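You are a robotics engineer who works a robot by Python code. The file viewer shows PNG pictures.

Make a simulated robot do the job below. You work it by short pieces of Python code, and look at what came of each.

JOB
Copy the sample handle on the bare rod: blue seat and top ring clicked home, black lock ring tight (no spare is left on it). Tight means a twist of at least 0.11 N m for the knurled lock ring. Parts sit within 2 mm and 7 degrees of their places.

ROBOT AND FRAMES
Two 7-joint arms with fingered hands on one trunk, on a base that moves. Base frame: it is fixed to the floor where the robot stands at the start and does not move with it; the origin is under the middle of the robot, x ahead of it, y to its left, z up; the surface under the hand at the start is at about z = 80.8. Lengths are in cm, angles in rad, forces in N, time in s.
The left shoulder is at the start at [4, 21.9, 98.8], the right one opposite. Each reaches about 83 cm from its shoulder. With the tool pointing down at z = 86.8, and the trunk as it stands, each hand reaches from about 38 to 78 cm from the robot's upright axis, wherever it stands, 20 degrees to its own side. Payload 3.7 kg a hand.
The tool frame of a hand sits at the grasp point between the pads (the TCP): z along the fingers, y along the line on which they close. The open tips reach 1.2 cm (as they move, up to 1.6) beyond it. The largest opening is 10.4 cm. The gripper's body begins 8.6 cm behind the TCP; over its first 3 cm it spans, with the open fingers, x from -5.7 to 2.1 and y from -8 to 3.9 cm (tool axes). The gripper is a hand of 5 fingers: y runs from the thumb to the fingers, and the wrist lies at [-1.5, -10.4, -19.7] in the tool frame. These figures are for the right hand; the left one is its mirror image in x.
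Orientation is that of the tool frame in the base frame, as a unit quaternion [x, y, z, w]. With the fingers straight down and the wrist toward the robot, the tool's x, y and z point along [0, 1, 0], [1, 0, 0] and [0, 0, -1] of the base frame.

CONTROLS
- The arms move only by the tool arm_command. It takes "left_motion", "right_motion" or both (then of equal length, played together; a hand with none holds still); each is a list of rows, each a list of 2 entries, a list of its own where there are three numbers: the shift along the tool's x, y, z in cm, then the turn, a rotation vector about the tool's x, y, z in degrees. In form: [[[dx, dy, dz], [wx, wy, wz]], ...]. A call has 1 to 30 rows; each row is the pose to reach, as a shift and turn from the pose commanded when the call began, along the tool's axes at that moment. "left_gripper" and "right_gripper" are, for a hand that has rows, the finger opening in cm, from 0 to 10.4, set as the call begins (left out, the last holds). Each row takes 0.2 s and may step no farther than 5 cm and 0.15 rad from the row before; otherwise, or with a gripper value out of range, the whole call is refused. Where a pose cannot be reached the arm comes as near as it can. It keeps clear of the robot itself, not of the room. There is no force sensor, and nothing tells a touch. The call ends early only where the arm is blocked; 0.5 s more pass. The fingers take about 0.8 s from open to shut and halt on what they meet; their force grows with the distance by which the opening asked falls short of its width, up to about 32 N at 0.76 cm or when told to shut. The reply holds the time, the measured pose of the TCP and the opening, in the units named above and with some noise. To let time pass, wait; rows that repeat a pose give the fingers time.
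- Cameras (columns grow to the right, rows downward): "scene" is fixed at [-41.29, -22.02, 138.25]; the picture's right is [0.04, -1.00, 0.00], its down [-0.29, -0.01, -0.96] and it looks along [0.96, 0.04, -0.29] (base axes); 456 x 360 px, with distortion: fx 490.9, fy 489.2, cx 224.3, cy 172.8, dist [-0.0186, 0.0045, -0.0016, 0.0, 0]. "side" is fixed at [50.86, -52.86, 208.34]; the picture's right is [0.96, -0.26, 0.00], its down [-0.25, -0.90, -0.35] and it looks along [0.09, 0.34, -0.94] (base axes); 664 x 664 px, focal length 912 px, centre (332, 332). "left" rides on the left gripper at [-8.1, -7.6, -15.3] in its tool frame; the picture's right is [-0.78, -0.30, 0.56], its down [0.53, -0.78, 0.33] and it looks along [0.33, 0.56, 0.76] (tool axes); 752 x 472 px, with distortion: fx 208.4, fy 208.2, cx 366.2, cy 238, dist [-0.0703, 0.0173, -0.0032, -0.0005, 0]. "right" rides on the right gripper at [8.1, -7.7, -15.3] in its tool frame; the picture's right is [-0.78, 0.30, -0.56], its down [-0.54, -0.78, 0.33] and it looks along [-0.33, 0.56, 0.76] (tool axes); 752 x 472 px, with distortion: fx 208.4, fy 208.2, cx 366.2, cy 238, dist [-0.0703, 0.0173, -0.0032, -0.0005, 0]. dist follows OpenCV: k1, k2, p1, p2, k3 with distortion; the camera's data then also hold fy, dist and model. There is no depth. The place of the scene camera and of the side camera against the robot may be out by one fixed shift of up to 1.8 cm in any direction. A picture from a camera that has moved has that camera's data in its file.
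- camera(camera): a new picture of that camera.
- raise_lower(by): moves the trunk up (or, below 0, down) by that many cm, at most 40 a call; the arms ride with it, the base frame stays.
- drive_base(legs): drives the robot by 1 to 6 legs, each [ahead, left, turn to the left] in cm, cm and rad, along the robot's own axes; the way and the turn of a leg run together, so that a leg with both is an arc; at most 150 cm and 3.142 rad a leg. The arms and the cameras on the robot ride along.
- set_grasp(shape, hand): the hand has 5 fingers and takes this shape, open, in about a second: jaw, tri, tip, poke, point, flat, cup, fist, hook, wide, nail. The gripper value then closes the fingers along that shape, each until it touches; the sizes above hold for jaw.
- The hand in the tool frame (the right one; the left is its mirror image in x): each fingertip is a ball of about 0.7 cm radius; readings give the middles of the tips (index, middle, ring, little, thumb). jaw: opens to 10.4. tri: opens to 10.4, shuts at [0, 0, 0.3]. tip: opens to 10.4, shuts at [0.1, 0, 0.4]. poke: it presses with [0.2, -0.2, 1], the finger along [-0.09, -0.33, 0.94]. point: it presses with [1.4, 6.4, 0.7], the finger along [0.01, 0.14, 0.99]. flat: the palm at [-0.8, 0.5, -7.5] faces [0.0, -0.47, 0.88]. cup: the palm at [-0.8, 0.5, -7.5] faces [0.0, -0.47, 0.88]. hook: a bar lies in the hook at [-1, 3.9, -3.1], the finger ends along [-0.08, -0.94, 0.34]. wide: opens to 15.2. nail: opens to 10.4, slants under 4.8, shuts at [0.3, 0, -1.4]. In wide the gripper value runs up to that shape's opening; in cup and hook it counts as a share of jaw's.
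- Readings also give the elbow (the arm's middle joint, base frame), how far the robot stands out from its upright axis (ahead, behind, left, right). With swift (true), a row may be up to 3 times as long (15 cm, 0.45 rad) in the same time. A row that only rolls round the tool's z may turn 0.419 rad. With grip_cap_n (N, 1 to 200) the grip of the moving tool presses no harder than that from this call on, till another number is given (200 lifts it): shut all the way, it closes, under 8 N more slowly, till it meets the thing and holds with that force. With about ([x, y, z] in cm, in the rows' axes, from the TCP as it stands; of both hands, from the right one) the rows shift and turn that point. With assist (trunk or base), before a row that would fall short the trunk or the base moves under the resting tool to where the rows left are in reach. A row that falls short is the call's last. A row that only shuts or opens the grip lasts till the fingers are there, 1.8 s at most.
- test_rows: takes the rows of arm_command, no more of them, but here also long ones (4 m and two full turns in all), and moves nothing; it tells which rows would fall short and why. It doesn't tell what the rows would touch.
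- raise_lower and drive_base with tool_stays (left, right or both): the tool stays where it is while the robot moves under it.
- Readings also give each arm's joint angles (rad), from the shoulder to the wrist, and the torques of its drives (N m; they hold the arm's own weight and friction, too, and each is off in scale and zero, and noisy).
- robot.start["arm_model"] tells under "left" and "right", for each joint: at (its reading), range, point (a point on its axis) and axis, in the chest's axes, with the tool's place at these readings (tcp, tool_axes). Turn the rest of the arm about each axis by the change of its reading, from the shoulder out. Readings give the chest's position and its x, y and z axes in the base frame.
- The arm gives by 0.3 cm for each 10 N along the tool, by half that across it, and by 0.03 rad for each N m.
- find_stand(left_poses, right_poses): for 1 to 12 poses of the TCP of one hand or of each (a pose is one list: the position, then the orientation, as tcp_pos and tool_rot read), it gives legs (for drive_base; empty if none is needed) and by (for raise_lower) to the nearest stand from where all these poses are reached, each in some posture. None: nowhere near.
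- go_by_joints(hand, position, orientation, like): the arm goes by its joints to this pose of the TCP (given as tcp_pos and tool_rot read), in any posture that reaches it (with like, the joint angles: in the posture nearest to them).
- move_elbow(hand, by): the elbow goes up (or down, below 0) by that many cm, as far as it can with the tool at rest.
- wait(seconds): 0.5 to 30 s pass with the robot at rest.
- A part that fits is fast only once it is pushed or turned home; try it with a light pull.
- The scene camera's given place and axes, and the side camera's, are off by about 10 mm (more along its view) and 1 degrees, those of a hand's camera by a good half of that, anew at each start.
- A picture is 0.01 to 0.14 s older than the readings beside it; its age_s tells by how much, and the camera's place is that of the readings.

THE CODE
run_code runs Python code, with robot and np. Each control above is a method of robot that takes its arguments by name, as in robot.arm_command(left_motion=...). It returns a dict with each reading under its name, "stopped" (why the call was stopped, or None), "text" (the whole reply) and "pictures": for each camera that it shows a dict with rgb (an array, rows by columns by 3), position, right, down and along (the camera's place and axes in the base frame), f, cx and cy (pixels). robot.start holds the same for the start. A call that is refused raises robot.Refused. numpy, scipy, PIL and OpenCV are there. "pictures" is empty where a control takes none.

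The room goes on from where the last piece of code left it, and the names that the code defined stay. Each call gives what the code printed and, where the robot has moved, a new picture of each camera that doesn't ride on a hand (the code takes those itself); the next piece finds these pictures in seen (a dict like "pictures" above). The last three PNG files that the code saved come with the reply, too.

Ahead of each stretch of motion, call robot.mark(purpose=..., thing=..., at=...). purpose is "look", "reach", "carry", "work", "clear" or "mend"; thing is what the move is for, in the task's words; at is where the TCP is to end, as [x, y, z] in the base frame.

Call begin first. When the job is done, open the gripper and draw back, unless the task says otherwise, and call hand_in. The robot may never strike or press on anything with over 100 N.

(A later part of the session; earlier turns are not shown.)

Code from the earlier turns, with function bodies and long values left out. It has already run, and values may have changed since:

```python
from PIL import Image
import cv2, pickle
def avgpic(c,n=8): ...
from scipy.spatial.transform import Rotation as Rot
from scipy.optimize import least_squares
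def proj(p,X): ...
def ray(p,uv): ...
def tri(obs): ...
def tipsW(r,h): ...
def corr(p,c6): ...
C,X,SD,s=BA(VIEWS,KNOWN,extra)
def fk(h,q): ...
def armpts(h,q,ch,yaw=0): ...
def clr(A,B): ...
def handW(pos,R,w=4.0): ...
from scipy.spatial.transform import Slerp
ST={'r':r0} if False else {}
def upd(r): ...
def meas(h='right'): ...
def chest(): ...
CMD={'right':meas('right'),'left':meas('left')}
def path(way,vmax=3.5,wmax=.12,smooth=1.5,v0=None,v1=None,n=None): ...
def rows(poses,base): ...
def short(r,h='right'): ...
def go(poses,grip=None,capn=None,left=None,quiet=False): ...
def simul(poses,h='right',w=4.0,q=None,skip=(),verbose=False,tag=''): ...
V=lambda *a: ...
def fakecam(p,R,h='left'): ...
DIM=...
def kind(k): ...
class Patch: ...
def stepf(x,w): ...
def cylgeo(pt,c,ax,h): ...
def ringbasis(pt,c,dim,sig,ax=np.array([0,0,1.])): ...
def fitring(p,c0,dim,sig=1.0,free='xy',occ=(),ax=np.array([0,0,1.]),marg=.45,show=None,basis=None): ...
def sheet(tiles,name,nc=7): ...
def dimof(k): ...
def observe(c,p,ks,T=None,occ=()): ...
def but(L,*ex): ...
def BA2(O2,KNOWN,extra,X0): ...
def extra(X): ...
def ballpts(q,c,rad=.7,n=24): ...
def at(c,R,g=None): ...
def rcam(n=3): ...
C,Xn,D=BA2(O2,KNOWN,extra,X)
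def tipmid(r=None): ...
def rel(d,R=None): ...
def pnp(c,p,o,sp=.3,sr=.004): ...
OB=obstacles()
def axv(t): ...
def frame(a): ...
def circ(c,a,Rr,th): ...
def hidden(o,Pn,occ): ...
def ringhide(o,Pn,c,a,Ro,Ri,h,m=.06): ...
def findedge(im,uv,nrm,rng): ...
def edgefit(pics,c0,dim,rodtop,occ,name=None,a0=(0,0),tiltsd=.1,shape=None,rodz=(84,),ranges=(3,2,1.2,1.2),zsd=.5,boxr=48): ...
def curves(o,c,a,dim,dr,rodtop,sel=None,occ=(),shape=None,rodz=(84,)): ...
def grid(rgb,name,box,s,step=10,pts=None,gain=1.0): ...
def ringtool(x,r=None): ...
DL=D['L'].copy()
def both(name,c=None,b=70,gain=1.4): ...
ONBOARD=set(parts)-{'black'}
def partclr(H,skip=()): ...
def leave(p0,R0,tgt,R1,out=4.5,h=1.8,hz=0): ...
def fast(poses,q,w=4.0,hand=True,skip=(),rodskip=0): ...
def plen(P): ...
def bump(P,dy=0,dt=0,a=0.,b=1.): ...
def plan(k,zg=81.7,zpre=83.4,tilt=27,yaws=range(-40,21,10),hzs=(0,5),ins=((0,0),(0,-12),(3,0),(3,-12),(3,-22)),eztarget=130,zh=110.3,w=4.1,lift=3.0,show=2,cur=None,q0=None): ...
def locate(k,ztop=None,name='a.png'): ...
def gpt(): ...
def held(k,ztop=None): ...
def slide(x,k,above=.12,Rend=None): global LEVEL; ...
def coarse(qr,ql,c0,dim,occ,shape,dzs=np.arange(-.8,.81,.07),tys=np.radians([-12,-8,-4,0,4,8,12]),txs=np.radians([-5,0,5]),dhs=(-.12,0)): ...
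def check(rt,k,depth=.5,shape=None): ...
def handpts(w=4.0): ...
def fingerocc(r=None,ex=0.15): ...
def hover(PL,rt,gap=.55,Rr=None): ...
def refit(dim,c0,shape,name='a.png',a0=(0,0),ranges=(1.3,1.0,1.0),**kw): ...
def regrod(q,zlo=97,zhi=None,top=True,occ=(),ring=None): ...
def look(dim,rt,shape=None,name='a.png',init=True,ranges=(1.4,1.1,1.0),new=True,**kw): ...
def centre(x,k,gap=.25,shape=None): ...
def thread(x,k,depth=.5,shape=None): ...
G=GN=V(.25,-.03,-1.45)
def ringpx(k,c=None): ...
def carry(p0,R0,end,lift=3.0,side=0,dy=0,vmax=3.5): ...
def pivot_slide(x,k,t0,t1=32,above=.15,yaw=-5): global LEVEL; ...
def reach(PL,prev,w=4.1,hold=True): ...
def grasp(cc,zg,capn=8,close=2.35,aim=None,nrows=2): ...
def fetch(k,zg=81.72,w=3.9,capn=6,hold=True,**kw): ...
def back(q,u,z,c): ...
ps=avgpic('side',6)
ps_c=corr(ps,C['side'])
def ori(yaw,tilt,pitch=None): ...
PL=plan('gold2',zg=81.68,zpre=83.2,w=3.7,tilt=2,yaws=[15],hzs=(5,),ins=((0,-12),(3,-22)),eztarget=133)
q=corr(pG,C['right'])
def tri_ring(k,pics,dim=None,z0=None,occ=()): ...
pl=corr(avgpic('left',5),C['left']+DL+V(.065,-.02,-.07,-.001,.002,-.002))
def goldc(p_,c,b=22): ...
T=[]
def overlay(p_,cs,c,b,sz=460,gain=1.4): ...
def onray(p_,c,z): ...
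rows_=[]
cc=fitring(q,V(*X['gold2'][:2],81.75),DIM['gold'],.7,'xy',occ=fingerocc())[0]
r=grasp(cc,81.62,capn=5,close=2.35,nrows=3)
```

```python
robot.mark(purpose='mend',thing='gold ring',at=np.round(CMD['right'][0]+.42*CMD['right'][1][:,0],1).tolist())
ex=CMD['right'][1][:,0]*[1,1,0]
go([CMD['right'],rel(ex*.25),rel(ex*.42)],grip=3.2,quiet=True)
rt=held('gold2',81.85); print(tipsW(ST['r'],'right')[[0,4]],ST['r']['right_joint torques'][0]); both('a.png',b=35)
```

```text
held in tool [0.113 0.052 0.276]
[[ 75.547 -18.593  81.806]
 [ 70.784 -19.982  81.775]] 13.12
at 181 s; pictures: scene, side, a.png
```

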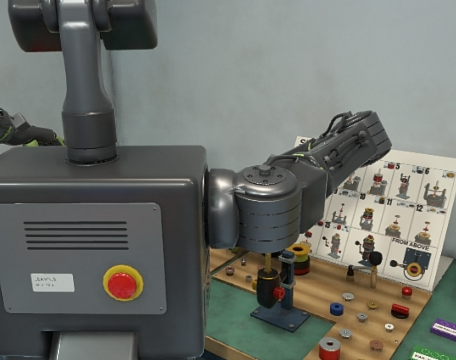

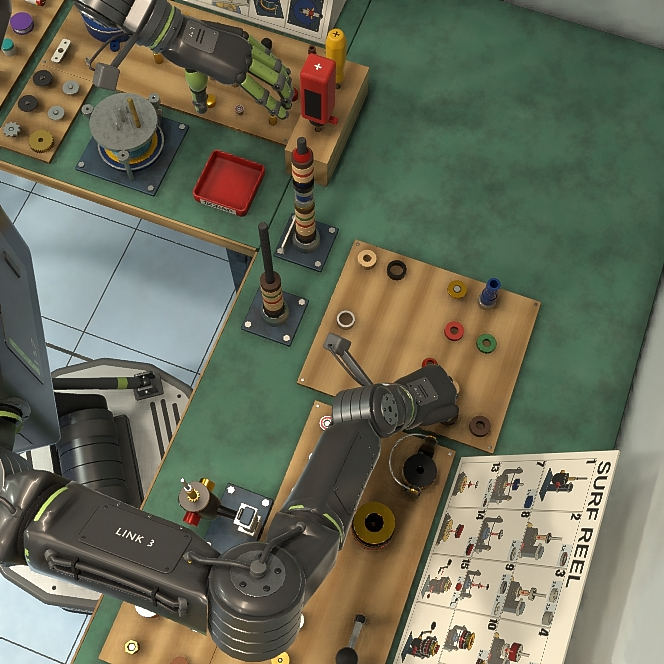

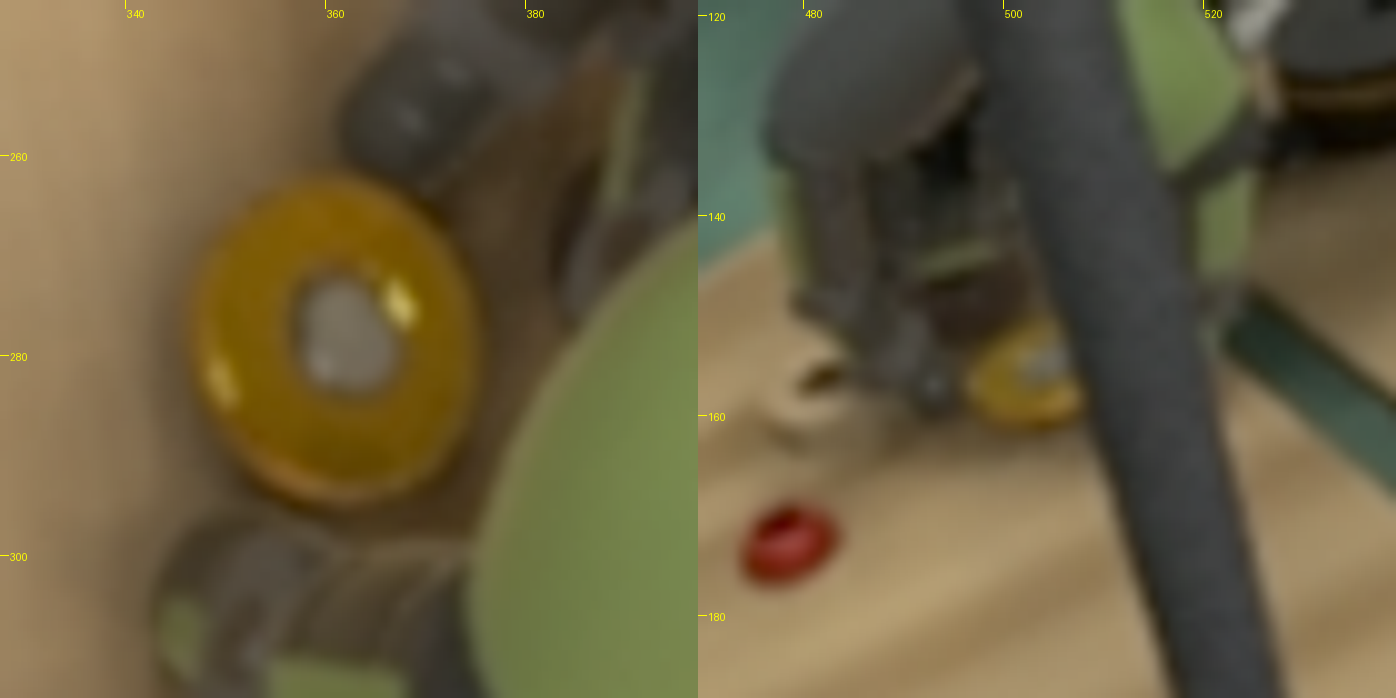

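```python
robot.mark(purpose='reach',thing='gold ring',at=np.round(CMD['right'][0],1).tolist())
r=go([rel(ex*.08)]*3,grip=2.3,capn=5,quiet=True); t=np.array(r['right_fingertips']); print(t[0],t[4],r['right_joint torques'][0],tipsW(r,'right')[[0,4]])
rt=held('gold2',81.85); both('b.png',b=35)
assert np.linalg.norm(t[0]-t[4])<4.15 and abs(rt[0])<.3
robot.mark(purpose='carry',thing='gold ring',at=[56.9,-.2,93.6])
r=go([rel([0,0,z]) for z in (.4,1.0,1.7,2.4)]); ringpx('gold2'); both('a.png',b=35)
```

```text
[0.1  1.68 0.34] [ 0.03 -2.24  0.31] 12.97 [[ 74.689 -18.529  81.724]
 [ 70.925 -19.624  81.658]]
held in tool [-0.188  0.209  0.168]
t 183.9 stop None tcp [ 73.25 -18.93  84.21] err [-0.152  0.097  0.021] rot [0.12 0.29 0.18] w 2.45 elbow [45.9, -43.99, 117.2] chest z 112.53
   q [1.791, 0.684, -2.18, 1.691, -2.105, 0.618, -2.014] tq [14.51, -2.16, 5.77, -0.51, -0.29, -0.48, -0.04] tips [0.1, 1.68, 0.34] [0.03, -2.24, 0.31]
ring px [362.138 279.374] dims [1.182 0.566 0.442] rms 8.9 tip gap 3.92
at 184 s; pictures: scene, side, b.png, a.png
```

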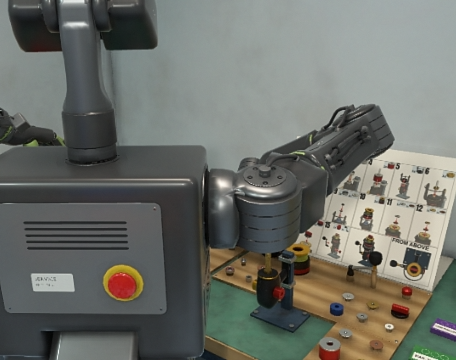

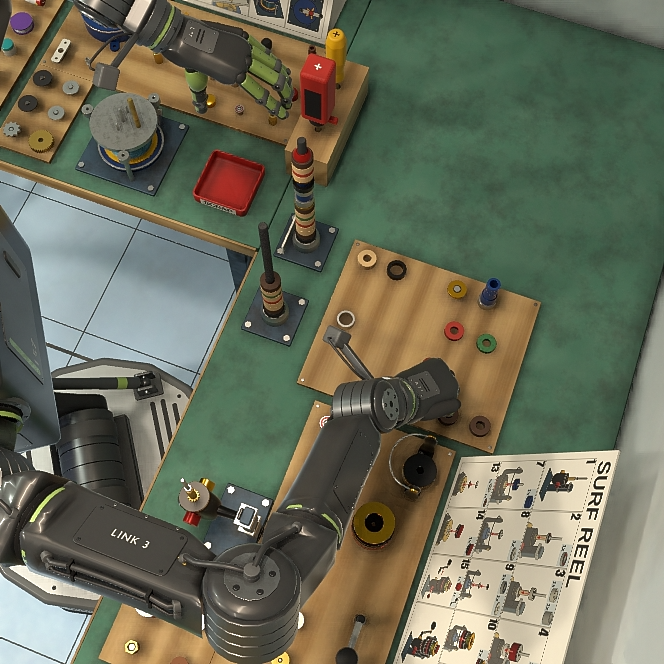

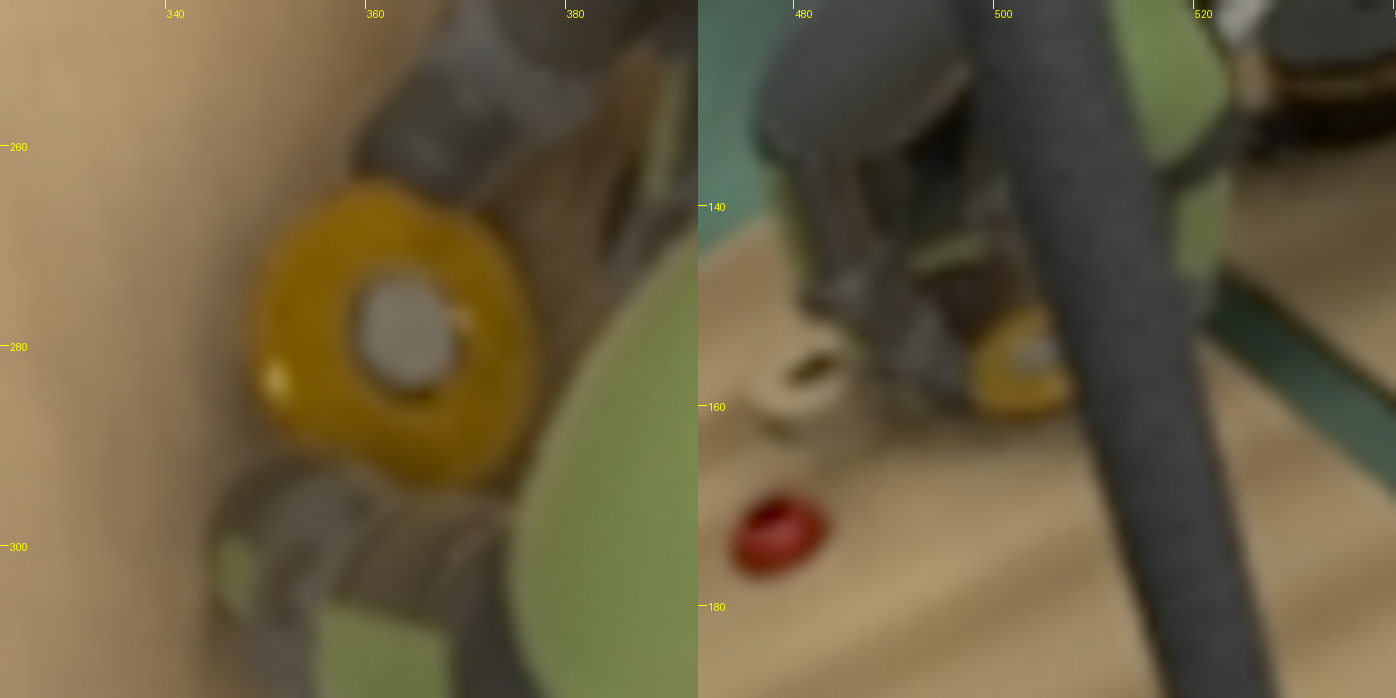

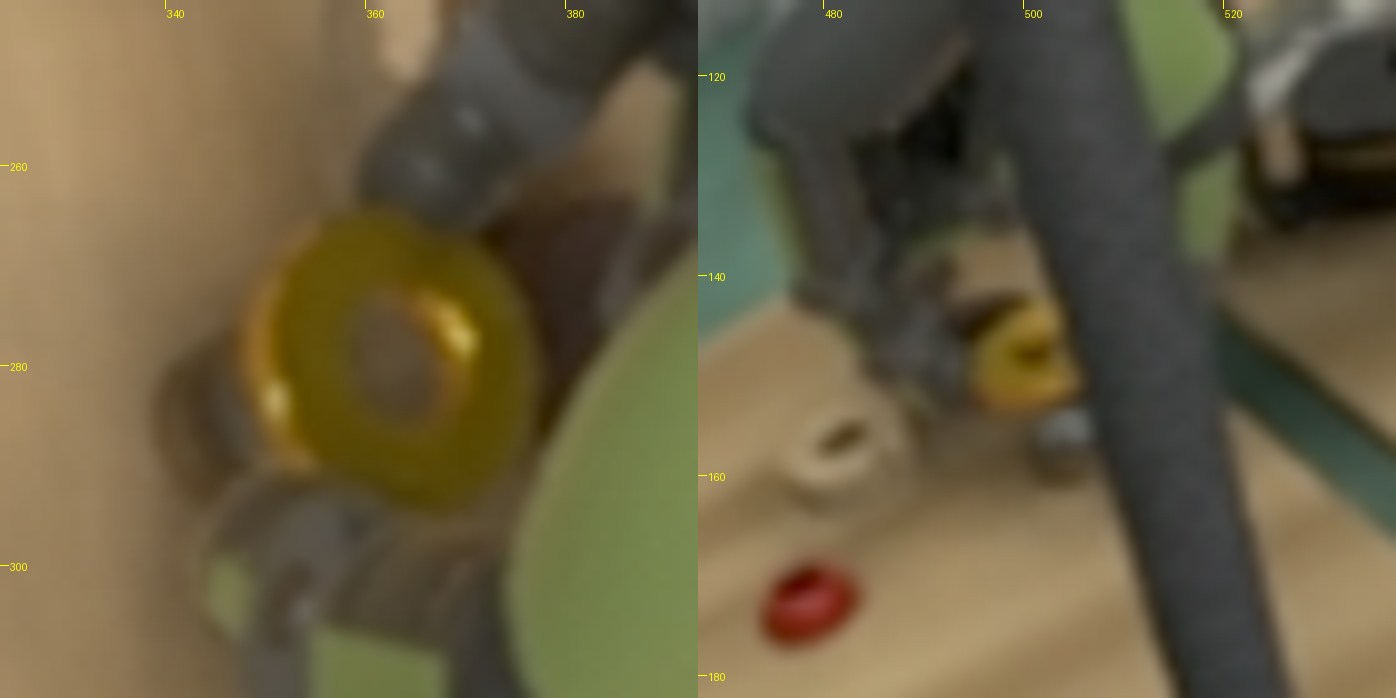

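```python
VC=3.0; PL['lift']=2.0; rt=V(.05,-.15,.33)
r=hover(PL,rt,gap=.75); ringpx('gold2'); both('b.png',b=35)
```

```text
{'arm': 10.7, 'rod': 3.0, 'hand': 2.5, 'part': 2.62, 'mg': 0.39, 'q6': 0.63, 'er': 0.0, 'ez': 134.1} over top 1.7
t 187.8 stop None tcp [ 57.02  -0.25 110.41] err [-0.157 -0.067  0.19 ] rot [-0.15  0.07  0.35] w 2.25 elbow [43.21, -30.34, 134.58] chest z 112.67
   q [2.344, 0.239, -1.749, 1.918, -1.529, 1.415, -1.391] tq [11.0, 2.46, 3.99, -3.21, -0.77, 0.02, -0.06] tips [0.05, 1.83, 0.39] [-0.02, -1.87, 0.23]
ring px [367.469 280.068] dims [1.357 1.007 2.145] rms 15.5 tip gap 3.70
at 188 s; pictures: scene, side, b.png
```

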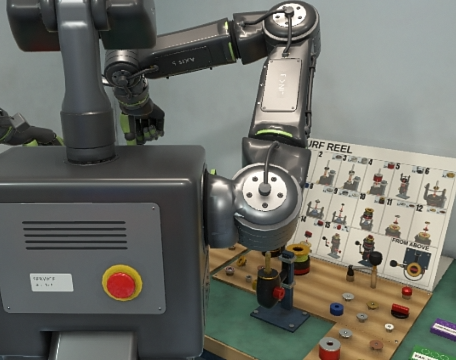

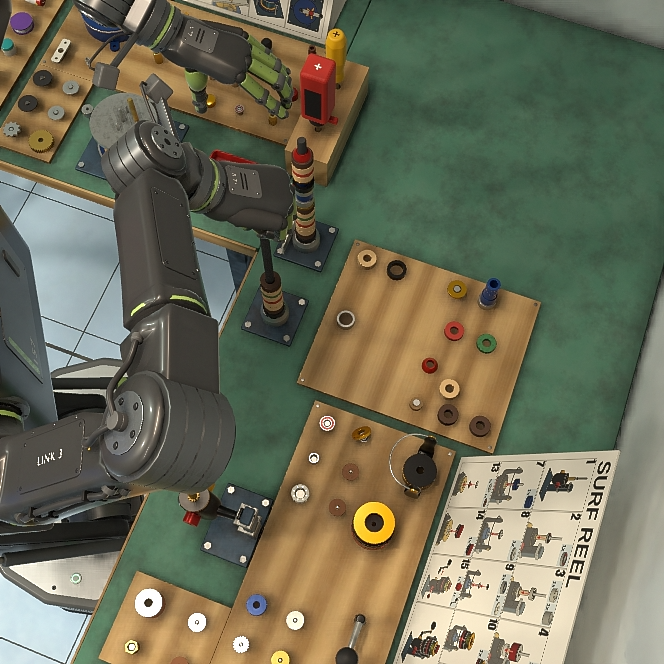

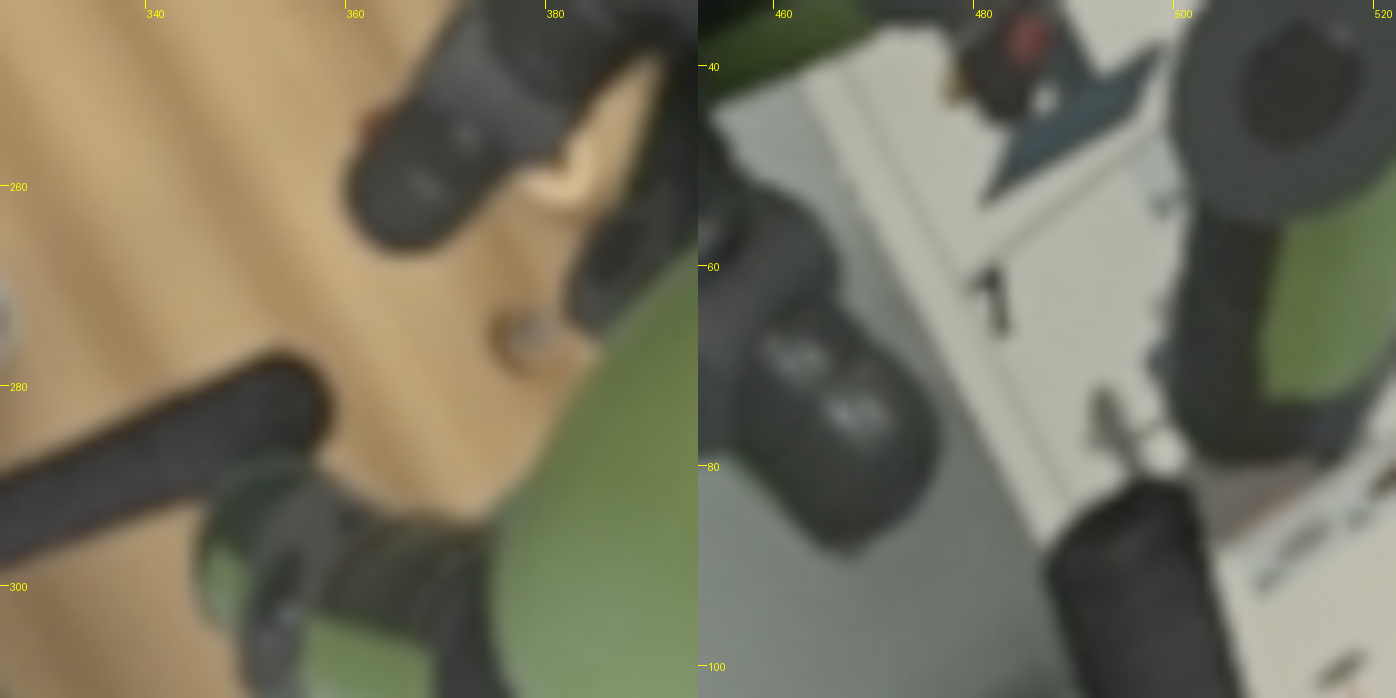

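```python
ps2=avgpic('side',8); qs2=corr(ps2,C['side']); pl=avgpic('left',8); pr=avgpic('right',6)
ql=corr(pl,C['left']+DL+V(.065,-.02,-.07,-.001,.002,-.002)); qr=corr(pr,C['right'])
c=V(64.6,-22.2,81.6)
t1=overlay(ps_c,[],c,28,600,1.2); t2=overlay(qs2,[],c,28,600,1.2); t3=overlay(ql,[],c,20,600,1.3); t4=overlay(qr,[],c,25,600,1.3)
Image.fromarray(np.concatenate([np.concatenate([t1,t2],1),np.concatenate([t3,t4],1)],0)).save('a.png')
Image.fromarray(np.clip(pr['rgb']*1.2,0,255).astype(np.uint8)).resize((1504,944),Image.LANCZOS).save('c.png')
d=np.abs(np.asarray(ps2['rgb'],float)-ps['rgb']).mean(2); Image.fromarray(np.clip(d*5,0,255).astype(np.uint8)).save('b.png')
```

```text
at 188 s; pictures: a.png, c.png, b.png
```

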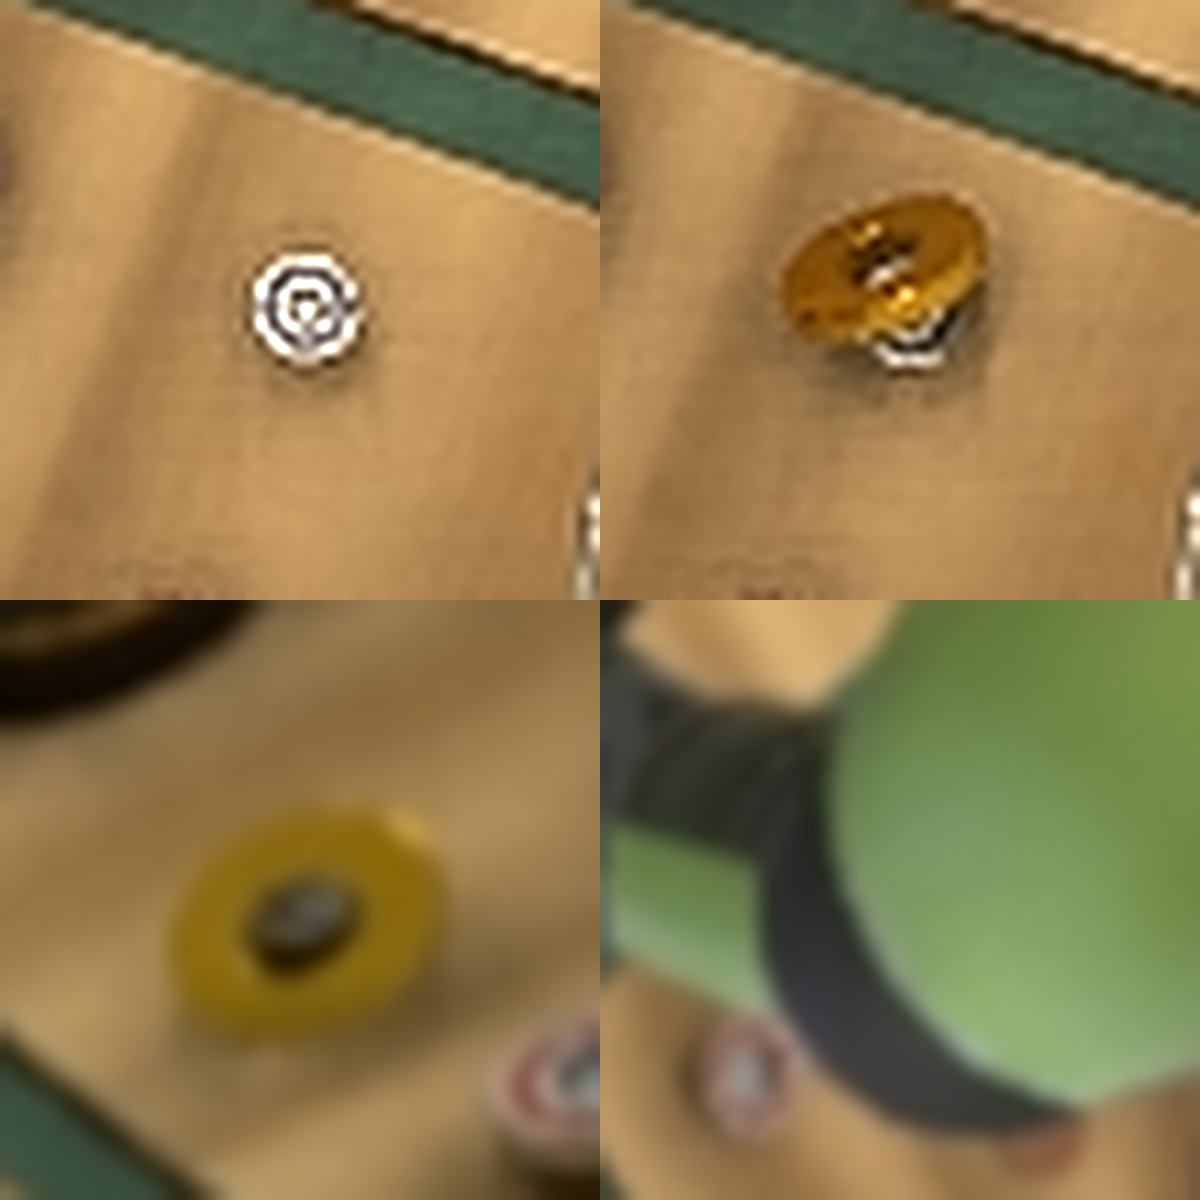

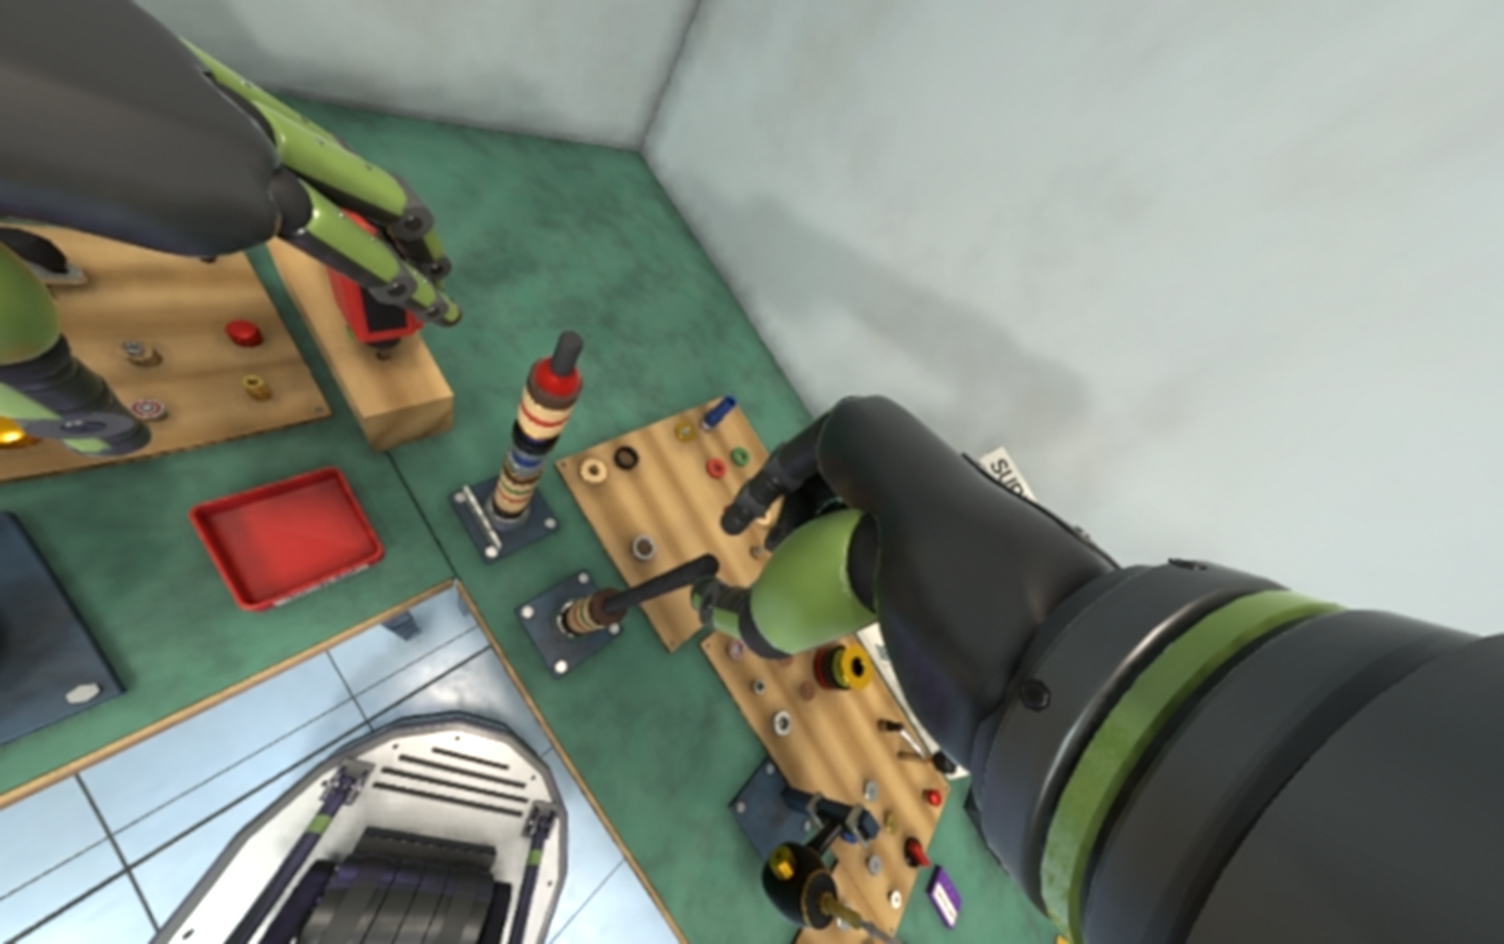

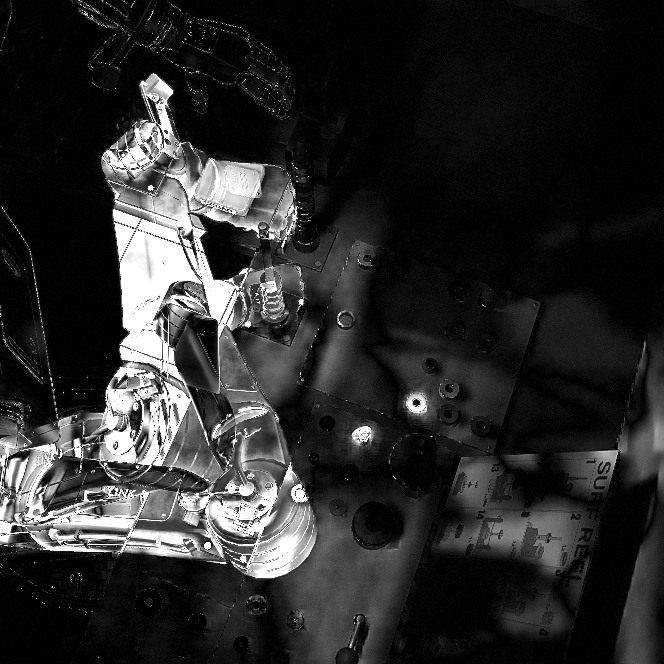

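```python
def ringview(p_,c,a,b,sz=500,gain=1.3,dim=(1.45,.58,.35),extra=()):
    u0=np.round(proj(p_,c)[0]).astype(int); x0,y0=u0-b; im=np.asarray(p_['rgb'],float)[y0:y0+2*b,x0:x0+2*b]; s=sz/(2*b)
    im=np.clip(cv2.resize(im,(sz,sz),interpolation=cv2.INTER_LANCZOS4)*gain,0,255).astype(np.uint8); th=np.linspace(0,2*np.pi,49)
    for cc,Rr,col in [(c+a*dim[2]/2,dim[0]-.04,(0,255,255)),(c+a*dim[2]/2,dim[1],(255,0,255)),(c-a*dim[2]/2,dim[0]-.04,(255,255,255))]:
        for v in (proj(p_,circ(cc,a,Rr,th))-[x0,y0]+.5)*s: cv2.circle(im,(int(v[0]),int(v[1])),1,col,-1)
    for e in extra:
        v=(proj(p_,e)[0]-[x0,y0]+.5)*s; cv2.circle(im,(int(v[0]),int(v[1])),3,(255,0,0),-1)
    return im
def sil(p_,c,a,dim,X0,Y0,n,ss=6):
    th=np.linspace(0,2*np.pi,49); m=np.zeros((n*ss,n*ss),np.uint8); P=lambda cc,Rr:((proj(p_,circ(cc,a,Rr,th))-[X0,Y0]+.5)*ss-.5)*16
    Ro,Ri,h=dim; hull=cv2.convexHull(np.r_[P(c+a*h/2,Ro-.07),P(c+a*h/4,Ro),P(c-a*h/4,Ro),P(c-a*h/2,Ro-.07)].astype(np.int32))
    cv2.fillPoly(m,[hull],255,cv2.LINE_AA,4); h1=np.zeros_like(m); h2=h1.copy()
    cv2.fillPoly(h1,[P(c+a*h*.35,Ri).astype(np.int32)],255,cv2.LINE_AA,4); cv2.fillPoly(h2,[P(c-a*h*.35,Ri).astype(np.int32)],255,cv2.LINE_AA,4)
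    f=(m/255.)*(1-np.minimum(h1,h2)/255.); return cv2.resize(cv2.GaussianBlur(f,(0,0),ss*.8),(n,n),interpolation=cv2.INTER_AREA)
def goldness(im):
    im=np.asarray(im,float); return 1-im[...,2]/np.maximum((im[...,0]+im[...,1])/2,1)
def nrm(t,az): return V(np.sin(t)*np.cos(az),np.sin(t)*np.sin(az),np.cos(t))
def fitgold(pics,c0,t0,az0,dim=(1.45,.58,.35),n=34,fix=None):
    Ds=[]
    for p_ in pics:
        X0,Y0=np.round(proj(p_,c0)[0]).astype(int)-n//2; Ds.append((p_,X0,Y0,goldness(p_['rgb'][Y0:Y0+n,X0:X0+n])))
    def f(x):
        r=[]
        for p_,X0,Y0,g in Ds:
            m=sil(p_,x[:3],nrm(x[3],x[4]),dim,X0,Y0,n); A=np.c_[m.ravel(),np.ones(n*n)]; co=np.linalg.lstsq(A,g.ravel(),rcond=None)[0]; r.append(A@co-g.ravel())
        return np.concatenate(r)
    s=least_squares(f,np.r_[c0,t0,az0],jac=lambda x:np.stack([(f(x+e*.02)-f(x-e*.02))/.04 for e in np.eye(5)],1),loss='soft_l1',f_scale=.06,max_nfev=40)
    return s.x
xg=fitgold([qs2,ql],V(64.5,-21.6,81.9),.85,1.8); print(xg[:3],np.degrees(xg[3:]))
ag=nrm(*xg[3:]); print('lowest',xg[2]-1.42*np.sin(xg[3])-.15*np.cos(xg[3]))
Image.fromarray(np.concatenate([ringview(qs2,xg[:3],ag,16),ringview(ql,xg[:3],ag,16)],1)).save('a.png')
```

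```text
[ 64.403 -21.621  81.73 ] [ 52.175 101.874]
lowest 80.51653348839238
at 188 s; pictures: a.png
```

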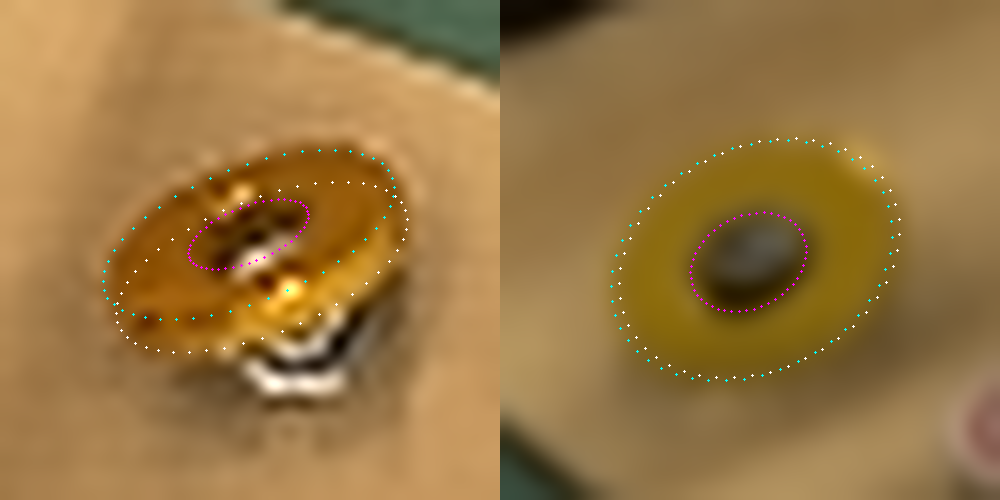

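```python
PITCH=0; SHAPE='nail'; G=GN
X['gold2']=V(64.40,-21.62,81.85); ONBOARD.add('gold2')
print(X['bear1'],X['bear2'],GN)
def back2(q,u,z):
    d=ray(q,np.array(u,float))[0]; o=q['position']; return o+d*(z-o[2])/d[2]
print([back2(qs2,u,81.5).round(1) for u in ((314,458),(350,471),(300,494),(338,508))])
q0=np.array(ST['r']['right_joint angles']); cur=CMD['right']
def plan_lean(tilt,yaw=12,pre=2.0,dy=0):
    R1=ori(yaw,tilt); c=V(64.40,-21.62,81.95)+.28*ag; g=at(c,R1,V(.27,-.06,-1.42)); pe=g[0]-R1[:,2]*pre+[0,0,.6]
    m=lambda t:Slerp([0,1],Rot.from_matrix([cur[1],R1]))(t).as_matrix()
    pa=path([cur,(cur[0]+[.5,-4,.8],m(.03)),(V(60,-13,104),m(.2)),(pe+[0,0,4.5],m(.85)),(pe,R1)],smooth=1.2)
    if dy: pa=bump(pa,dy,0,.08,.95)
    return pa,g
for tilt in (-42,-35,-25):
    pa,g=plan_lean(tilt); q1,a=fast(pa+[g],q0,3.9,skip=('gold2','bear2'),rodskip=1); H=handW(*g,3.9)
    print(tilt,len(pa),a,np.round(q1,2),'rotor %.1f'%clr(H,OB['rotor']),'low %.2f'%(H[:,2]-H[:,3]).min(),'bear2 %.2f'%(np.linalg.norm(H[H[:,2]<83][:,:2]-X['bear2'][:2],axis=1).min()-.7-.75))
```

```text
[ 60.112 -19.065  82.093] [ 64.606 -22.233  81.843] [ 0.25 -0.03 -1.45]
[array([ 57. , -23.4,  81.5]), array([ 61.5, -26.5,  81.5]), array([ 53.9, -27.9,  81.5]), array([ 58.5, -31.1,  81.5])]
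-42 14 {'arm': 7.5, 'rod': 3.3, 'hand': 1.7, 'part': 0.84, 'mg': 0.1, 'q6': 1.36, 'er': 0.0, 'ez': 118.9} [ 1.82  0.28 -2.46  1.97 -2.41  1.41 -1.59] rotor 1.7 low 81.42 bear2 1.29
-35 14 {'arm': 6.8, 'rod': 3.9, 'hand': 1.2, 'part': 1.03, 'mg': 0.15, 'q6': 1.31, 'er': 0.0, 'ez': 118.8} [ 1.82  0.38 -2.42  2.   -2.45  1.33 -1.6 ] rotor 1.2 low 81.41 bear2 1.28
-25 14 {'arm': 6.1, 'rod': 4.6, 'hand': 0.6, 'part': 1.19, 'mg': 0.21, 'q6': 1.2, 'er': 0.0, 'ez': 118.1} [ 1.81  0.53 -2.36  2.02 -2.49  1.2  -1.62] rotor 0.6 low 81.39 bear2 1.28
at 188 s; pictures: none, as the robot has not moved
```

```python
print([np.round(j['range'],2) for j in robot.start['arm_model']['right']['joints']] if 'joints' in robot.start['arm_model']['right'] else robot.start['arm_model']['right'].keys())
pa,g=plan_lean(-42)
print(robot.test_rows(right_motion=rows(pa+[g],CMD['right']))['text'][:600])
robot.mark(purpose='mend',thing='gold ring',at=np.round(g[0],1).tolist())
r=upd(robot.set_grasp(shape='nail',hand='right')); short(r)
r=go(pa,grip=3.9,capn=8); both('a.png',c=X['gold2'],b=45)
```

```text
dict_keys(['at', 'range', 'point', 'axis', 'slides', 'tcp', 'tool_axes'])
every row is in reach
right fingertips at the last pose, as now bent (base frame): [[66.3, -22.4, 81.1], [63.6, -20.2, 85.5], [63.4, -20.9, 87.2], [63.4, -21.3, 88.4], [62.7, -23.1, 81.1]]
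t 188.7 stop None tcp [ 57.04  -0.27 110.42] err [-0.137 -0.087  0.2  ] rot [-0.15  0.07  0.35] w 9.17 elbow [43.57, -30.59, 134.44] chest z 112.67
   q [2.344, 0.241, -1.749, 1.918, -1.529, 1.415, -1.391] tq [10.89, 1.98, 4.24, -2.82, -0.69, -0.04, -0.02] tips [-0.04, 5.54, 0.31] [-0.05, -5.73, 0.16]
t 192.3 stop None tcp [ 64.19 -21.35  83.46] err [-0.184 -0.142  0.127] rot [ 0.01  0.23 -0.09] w 3.89 elbow [50.45, -34.06, 118.26] chest z 112.75
   q [1.794, 0.34, -2.323, 2.007, -2.407, 1.517, -1.684] tq [13.67, -0.77, 4.14, 0.57, -0.55, 0.54, 0.04] tips [0.11, 2.68, -1.36] [0.09, -2.7, -1.43]
at 192 s; pictures: scene, side, a.png
```

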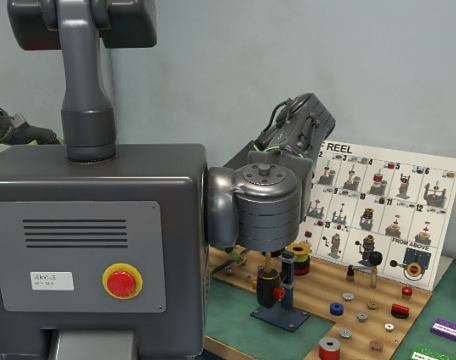

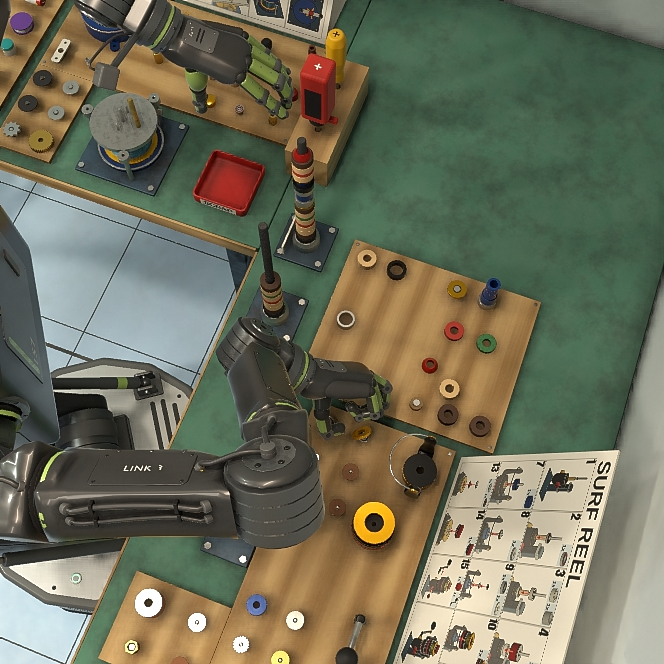

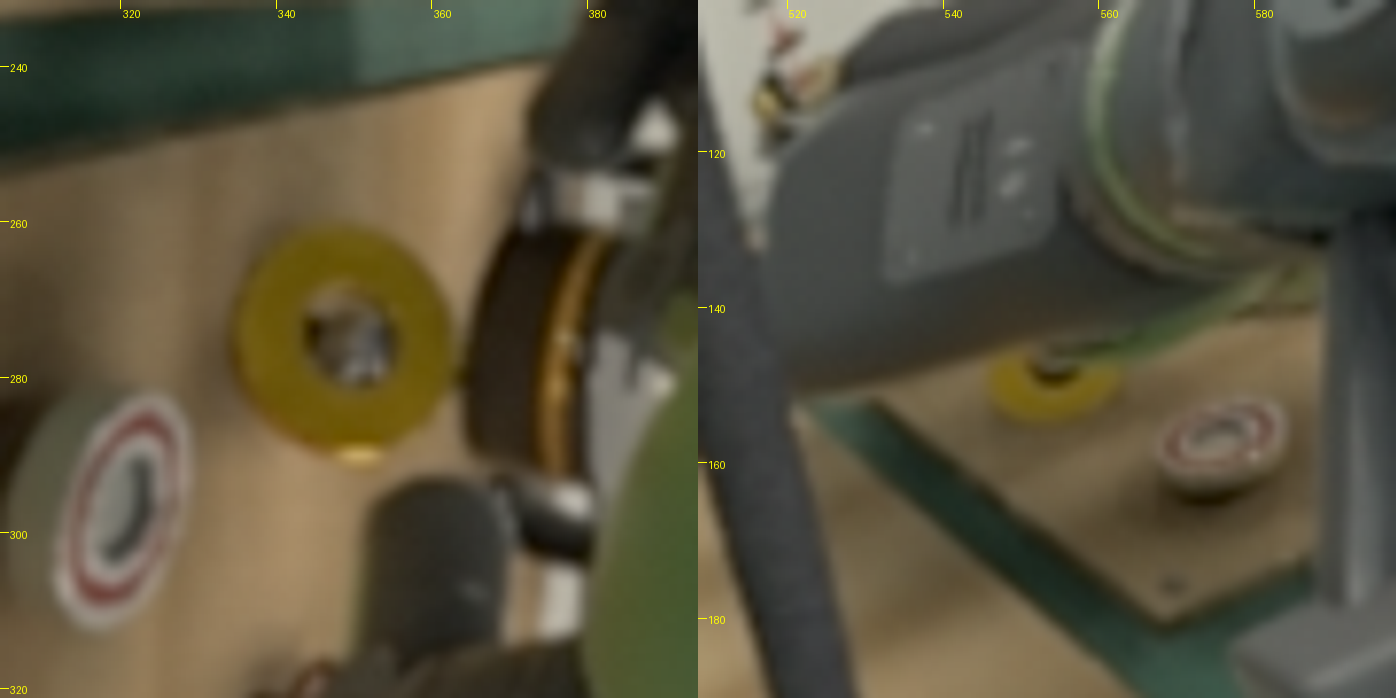

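```python
qr=rcam(6); qs3=corr(avgpic('side',8),C['side'])
xg2=fitgold([qr,qs2],xg[:3],*xg[3:],n=36); print(xg2[:3],np.degrees(xg2[3:]))
xg3=fitgold([qr,qs2,ql],xg[:3],*xg[3:],n=36); print(xg3[:3],np.degrees(xg3[3:]))
ag=nrm(*xg2[3:]); Tw=tipsW(ST['r'],'right')[[0,4]]; print(Tw)
def balls(im,p_,c,b,sz,pts,r=.7):
    u0=np.round(proj(p_,c)[0]).astype(int); x0,y0=u0-b; s=sz/(2*b)
    for e in pts:
        d=e-p_['position']; d/=np.linalg.norm(d)
        for v in (proj(p_,circ(e,d,r,np.linspace(0,6.28,30)))-[x0,y0]+.5)*s: cv2.circle(im,(int(v[0]),int(v[1])),1,(255,60,60),-1)
    return im
Image.fromarray(np.concatenate([balls(ringview(qr,xg2[:3],ag,48,700,extra=Tw),qr,xg2[:3],48,700,Tw),balls(ringview(qs3,xg2[:3],ag,36,700,extra=Tw),qs3,xg2[:3],36,700,Tw)],1)).save('a.png')
```

```text
[ 64.577 -21.558  81.66 ] [ 52.556 101.823]
[ 64.549 -21.567  81.674] [ 52.052 101.885]
[[ 66.611 -19.827  84.388]
 [ 61.341 -20.905  84.474]]
at 192 s; pictures: a.png
```

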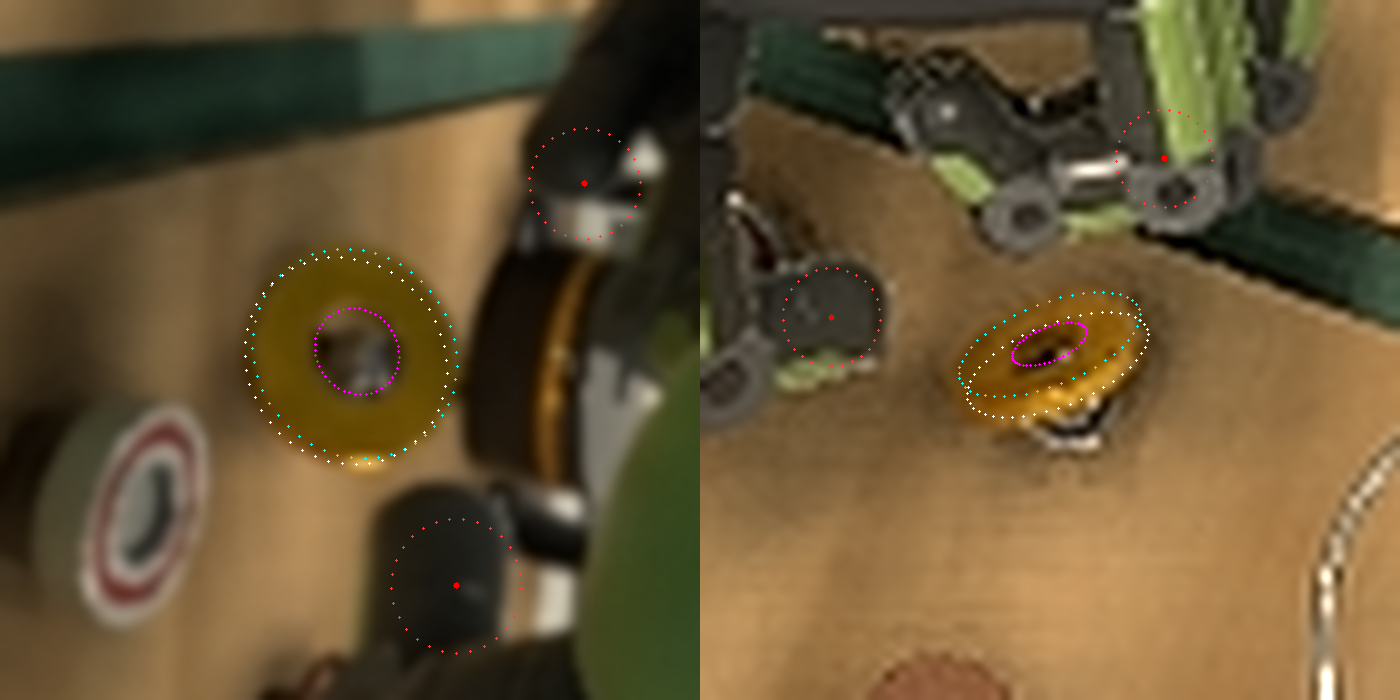

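```python
cg=V(64.53,-21.58,81.72); p,R=meas(); AIM=V(.25,-.06,-1.42)
d=cg+.30*ag-(p+R@AIM); print(d)
go([rel(d*.25),rel(d*.6),rel(d*.88),rel(d)])
def relcheck():
    global qr,qs3,xg2
    qr=rcam(6); qs3=corr(avgpic('side',8),C['side']); p,R=meas(); Tw=tipsW(ST['r'],'right')[[0,4]]
    xg2=fitgold([qr,qs2],cg,*xg[3:],n=36); print(xg2[:3],np.degrees(xg2[3:]),'in tool',R.T@(xg2[:3]-p),'tips above ring plane',(Tw-xg2[:3])@ag)
    Image.fromarray(np.concatenate([balls(ringview(qr,xg2[:3],ag,40,700,extra=Tw),qr,xg2[:3],40,700,Tw),balls(ringview(qs3,xg2[:3],ag,36,700,extra=Tw),qs3,xg2[:3],36,700,Tw)],1)).save('a.png')
relcheck()
```

```text
[ 0.581 -1.096 -2.447]
t 193.4 stop None tcp [ 64.76 -22.42  80.9 ] err [-0.195 -0.116  0.013] rot [ 0.14  0.39 -0.15] w 3.89 elbow [50.69, -34.36, 116.71] chest z 112.75
   q [1.745, 0.349, -2.363, 1.965, -2.466, 1.48, -1.667] tq [14.01, -0.08, 4.16, 0.18, -0.68, 0.51, 0.06] tips [0.11, 2.68, -1.36] [0.09, -2.7, -1.43]
[ 64.449 -21.616  81.796] [52.27  98.583] in tool [ 0.038 -0.144 -1.234] tips above ring plane [0.128 0.21 ]
at 193 s; pictures: scene, side, a.png
```

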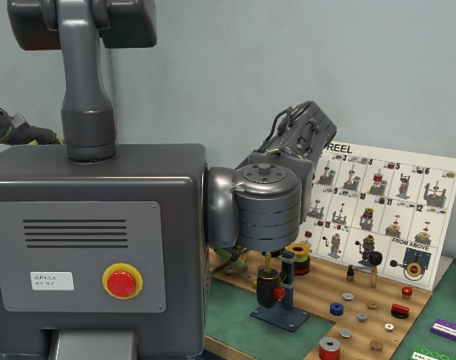

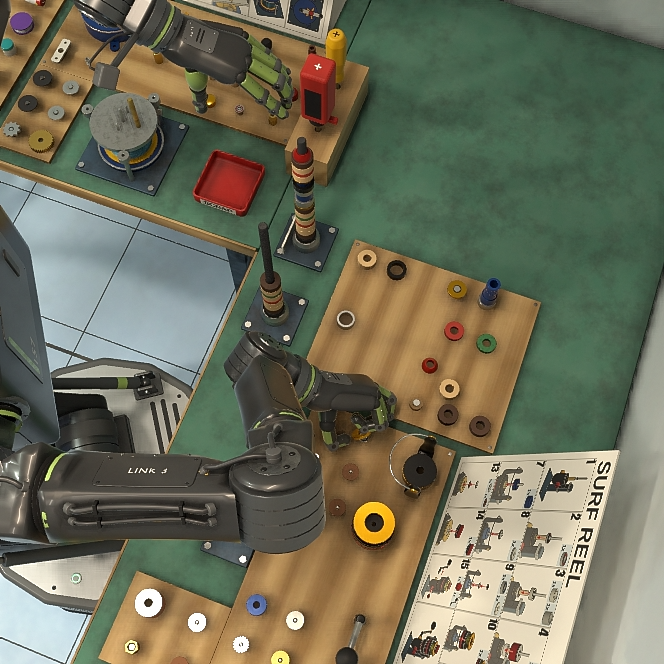

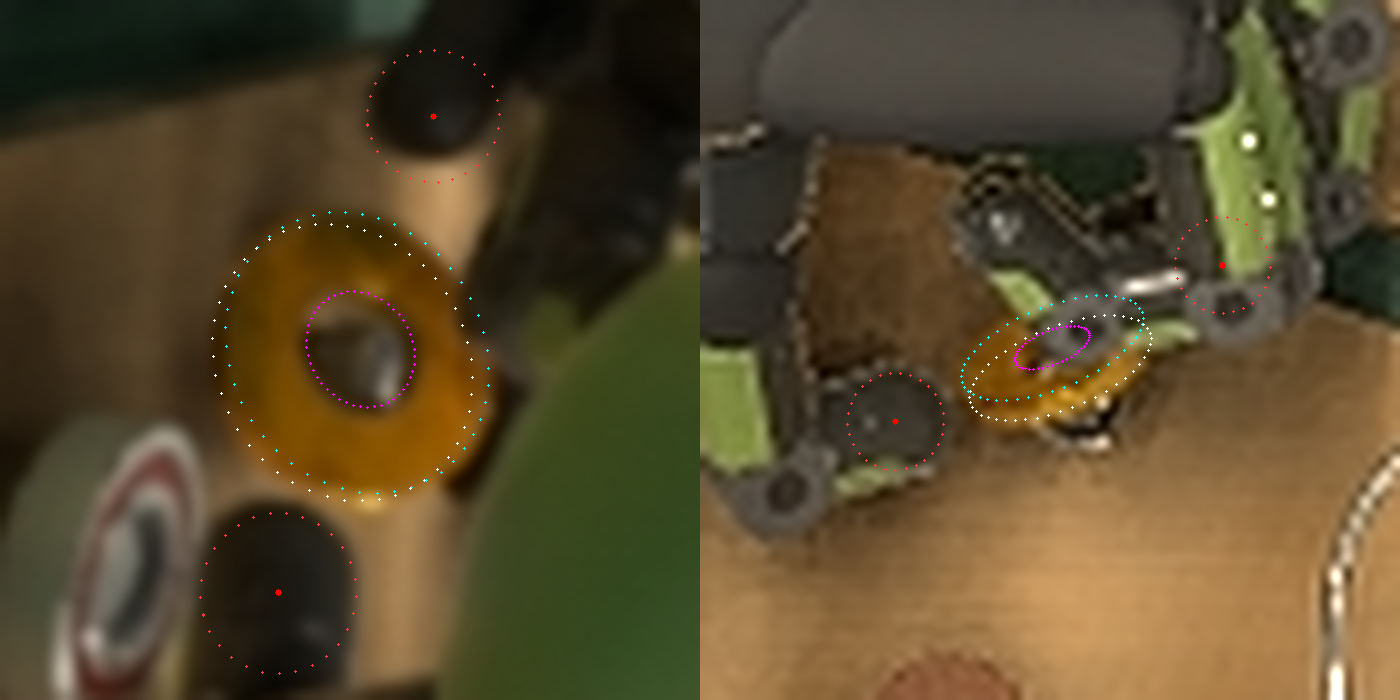

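```python
d=.3*ag
r=go([rel(d*.7),rel(d)]+[rel(d)]*5,grip=2.3,capn=4); t=np.array(r['right_fingertips']); print('gap',np.linalg.norm(t[0]-t[4]))
relcheck()
```

```text
t 195.3 stop None tcp [ 64.6  -22.29  81.18] err [-0.306 -0.219  0.111] rot [ 0.16  0.24 -0.09] w 2.37 elbow [50.75, -34.15, 116.85] chest z 112.75
   q [1.747, 0.344, -2.358, 1.967, -2.461, 1.484, -1.667] tq [14.05, -0.69, 4.02, 0.02, -0.69, 0.58, 0.03] tips [0.14, 1.86, -1.45] [0.17, -1.9, -1.58]
gap 3.762366276693432
[ 64.671 -21.56   81.768] [56.834 82.394] in tool [ 0.129  0.219 -0.906] tips above ring plane [0.535 0.672]
at 195 s; pictures: scene, side, a.png
```

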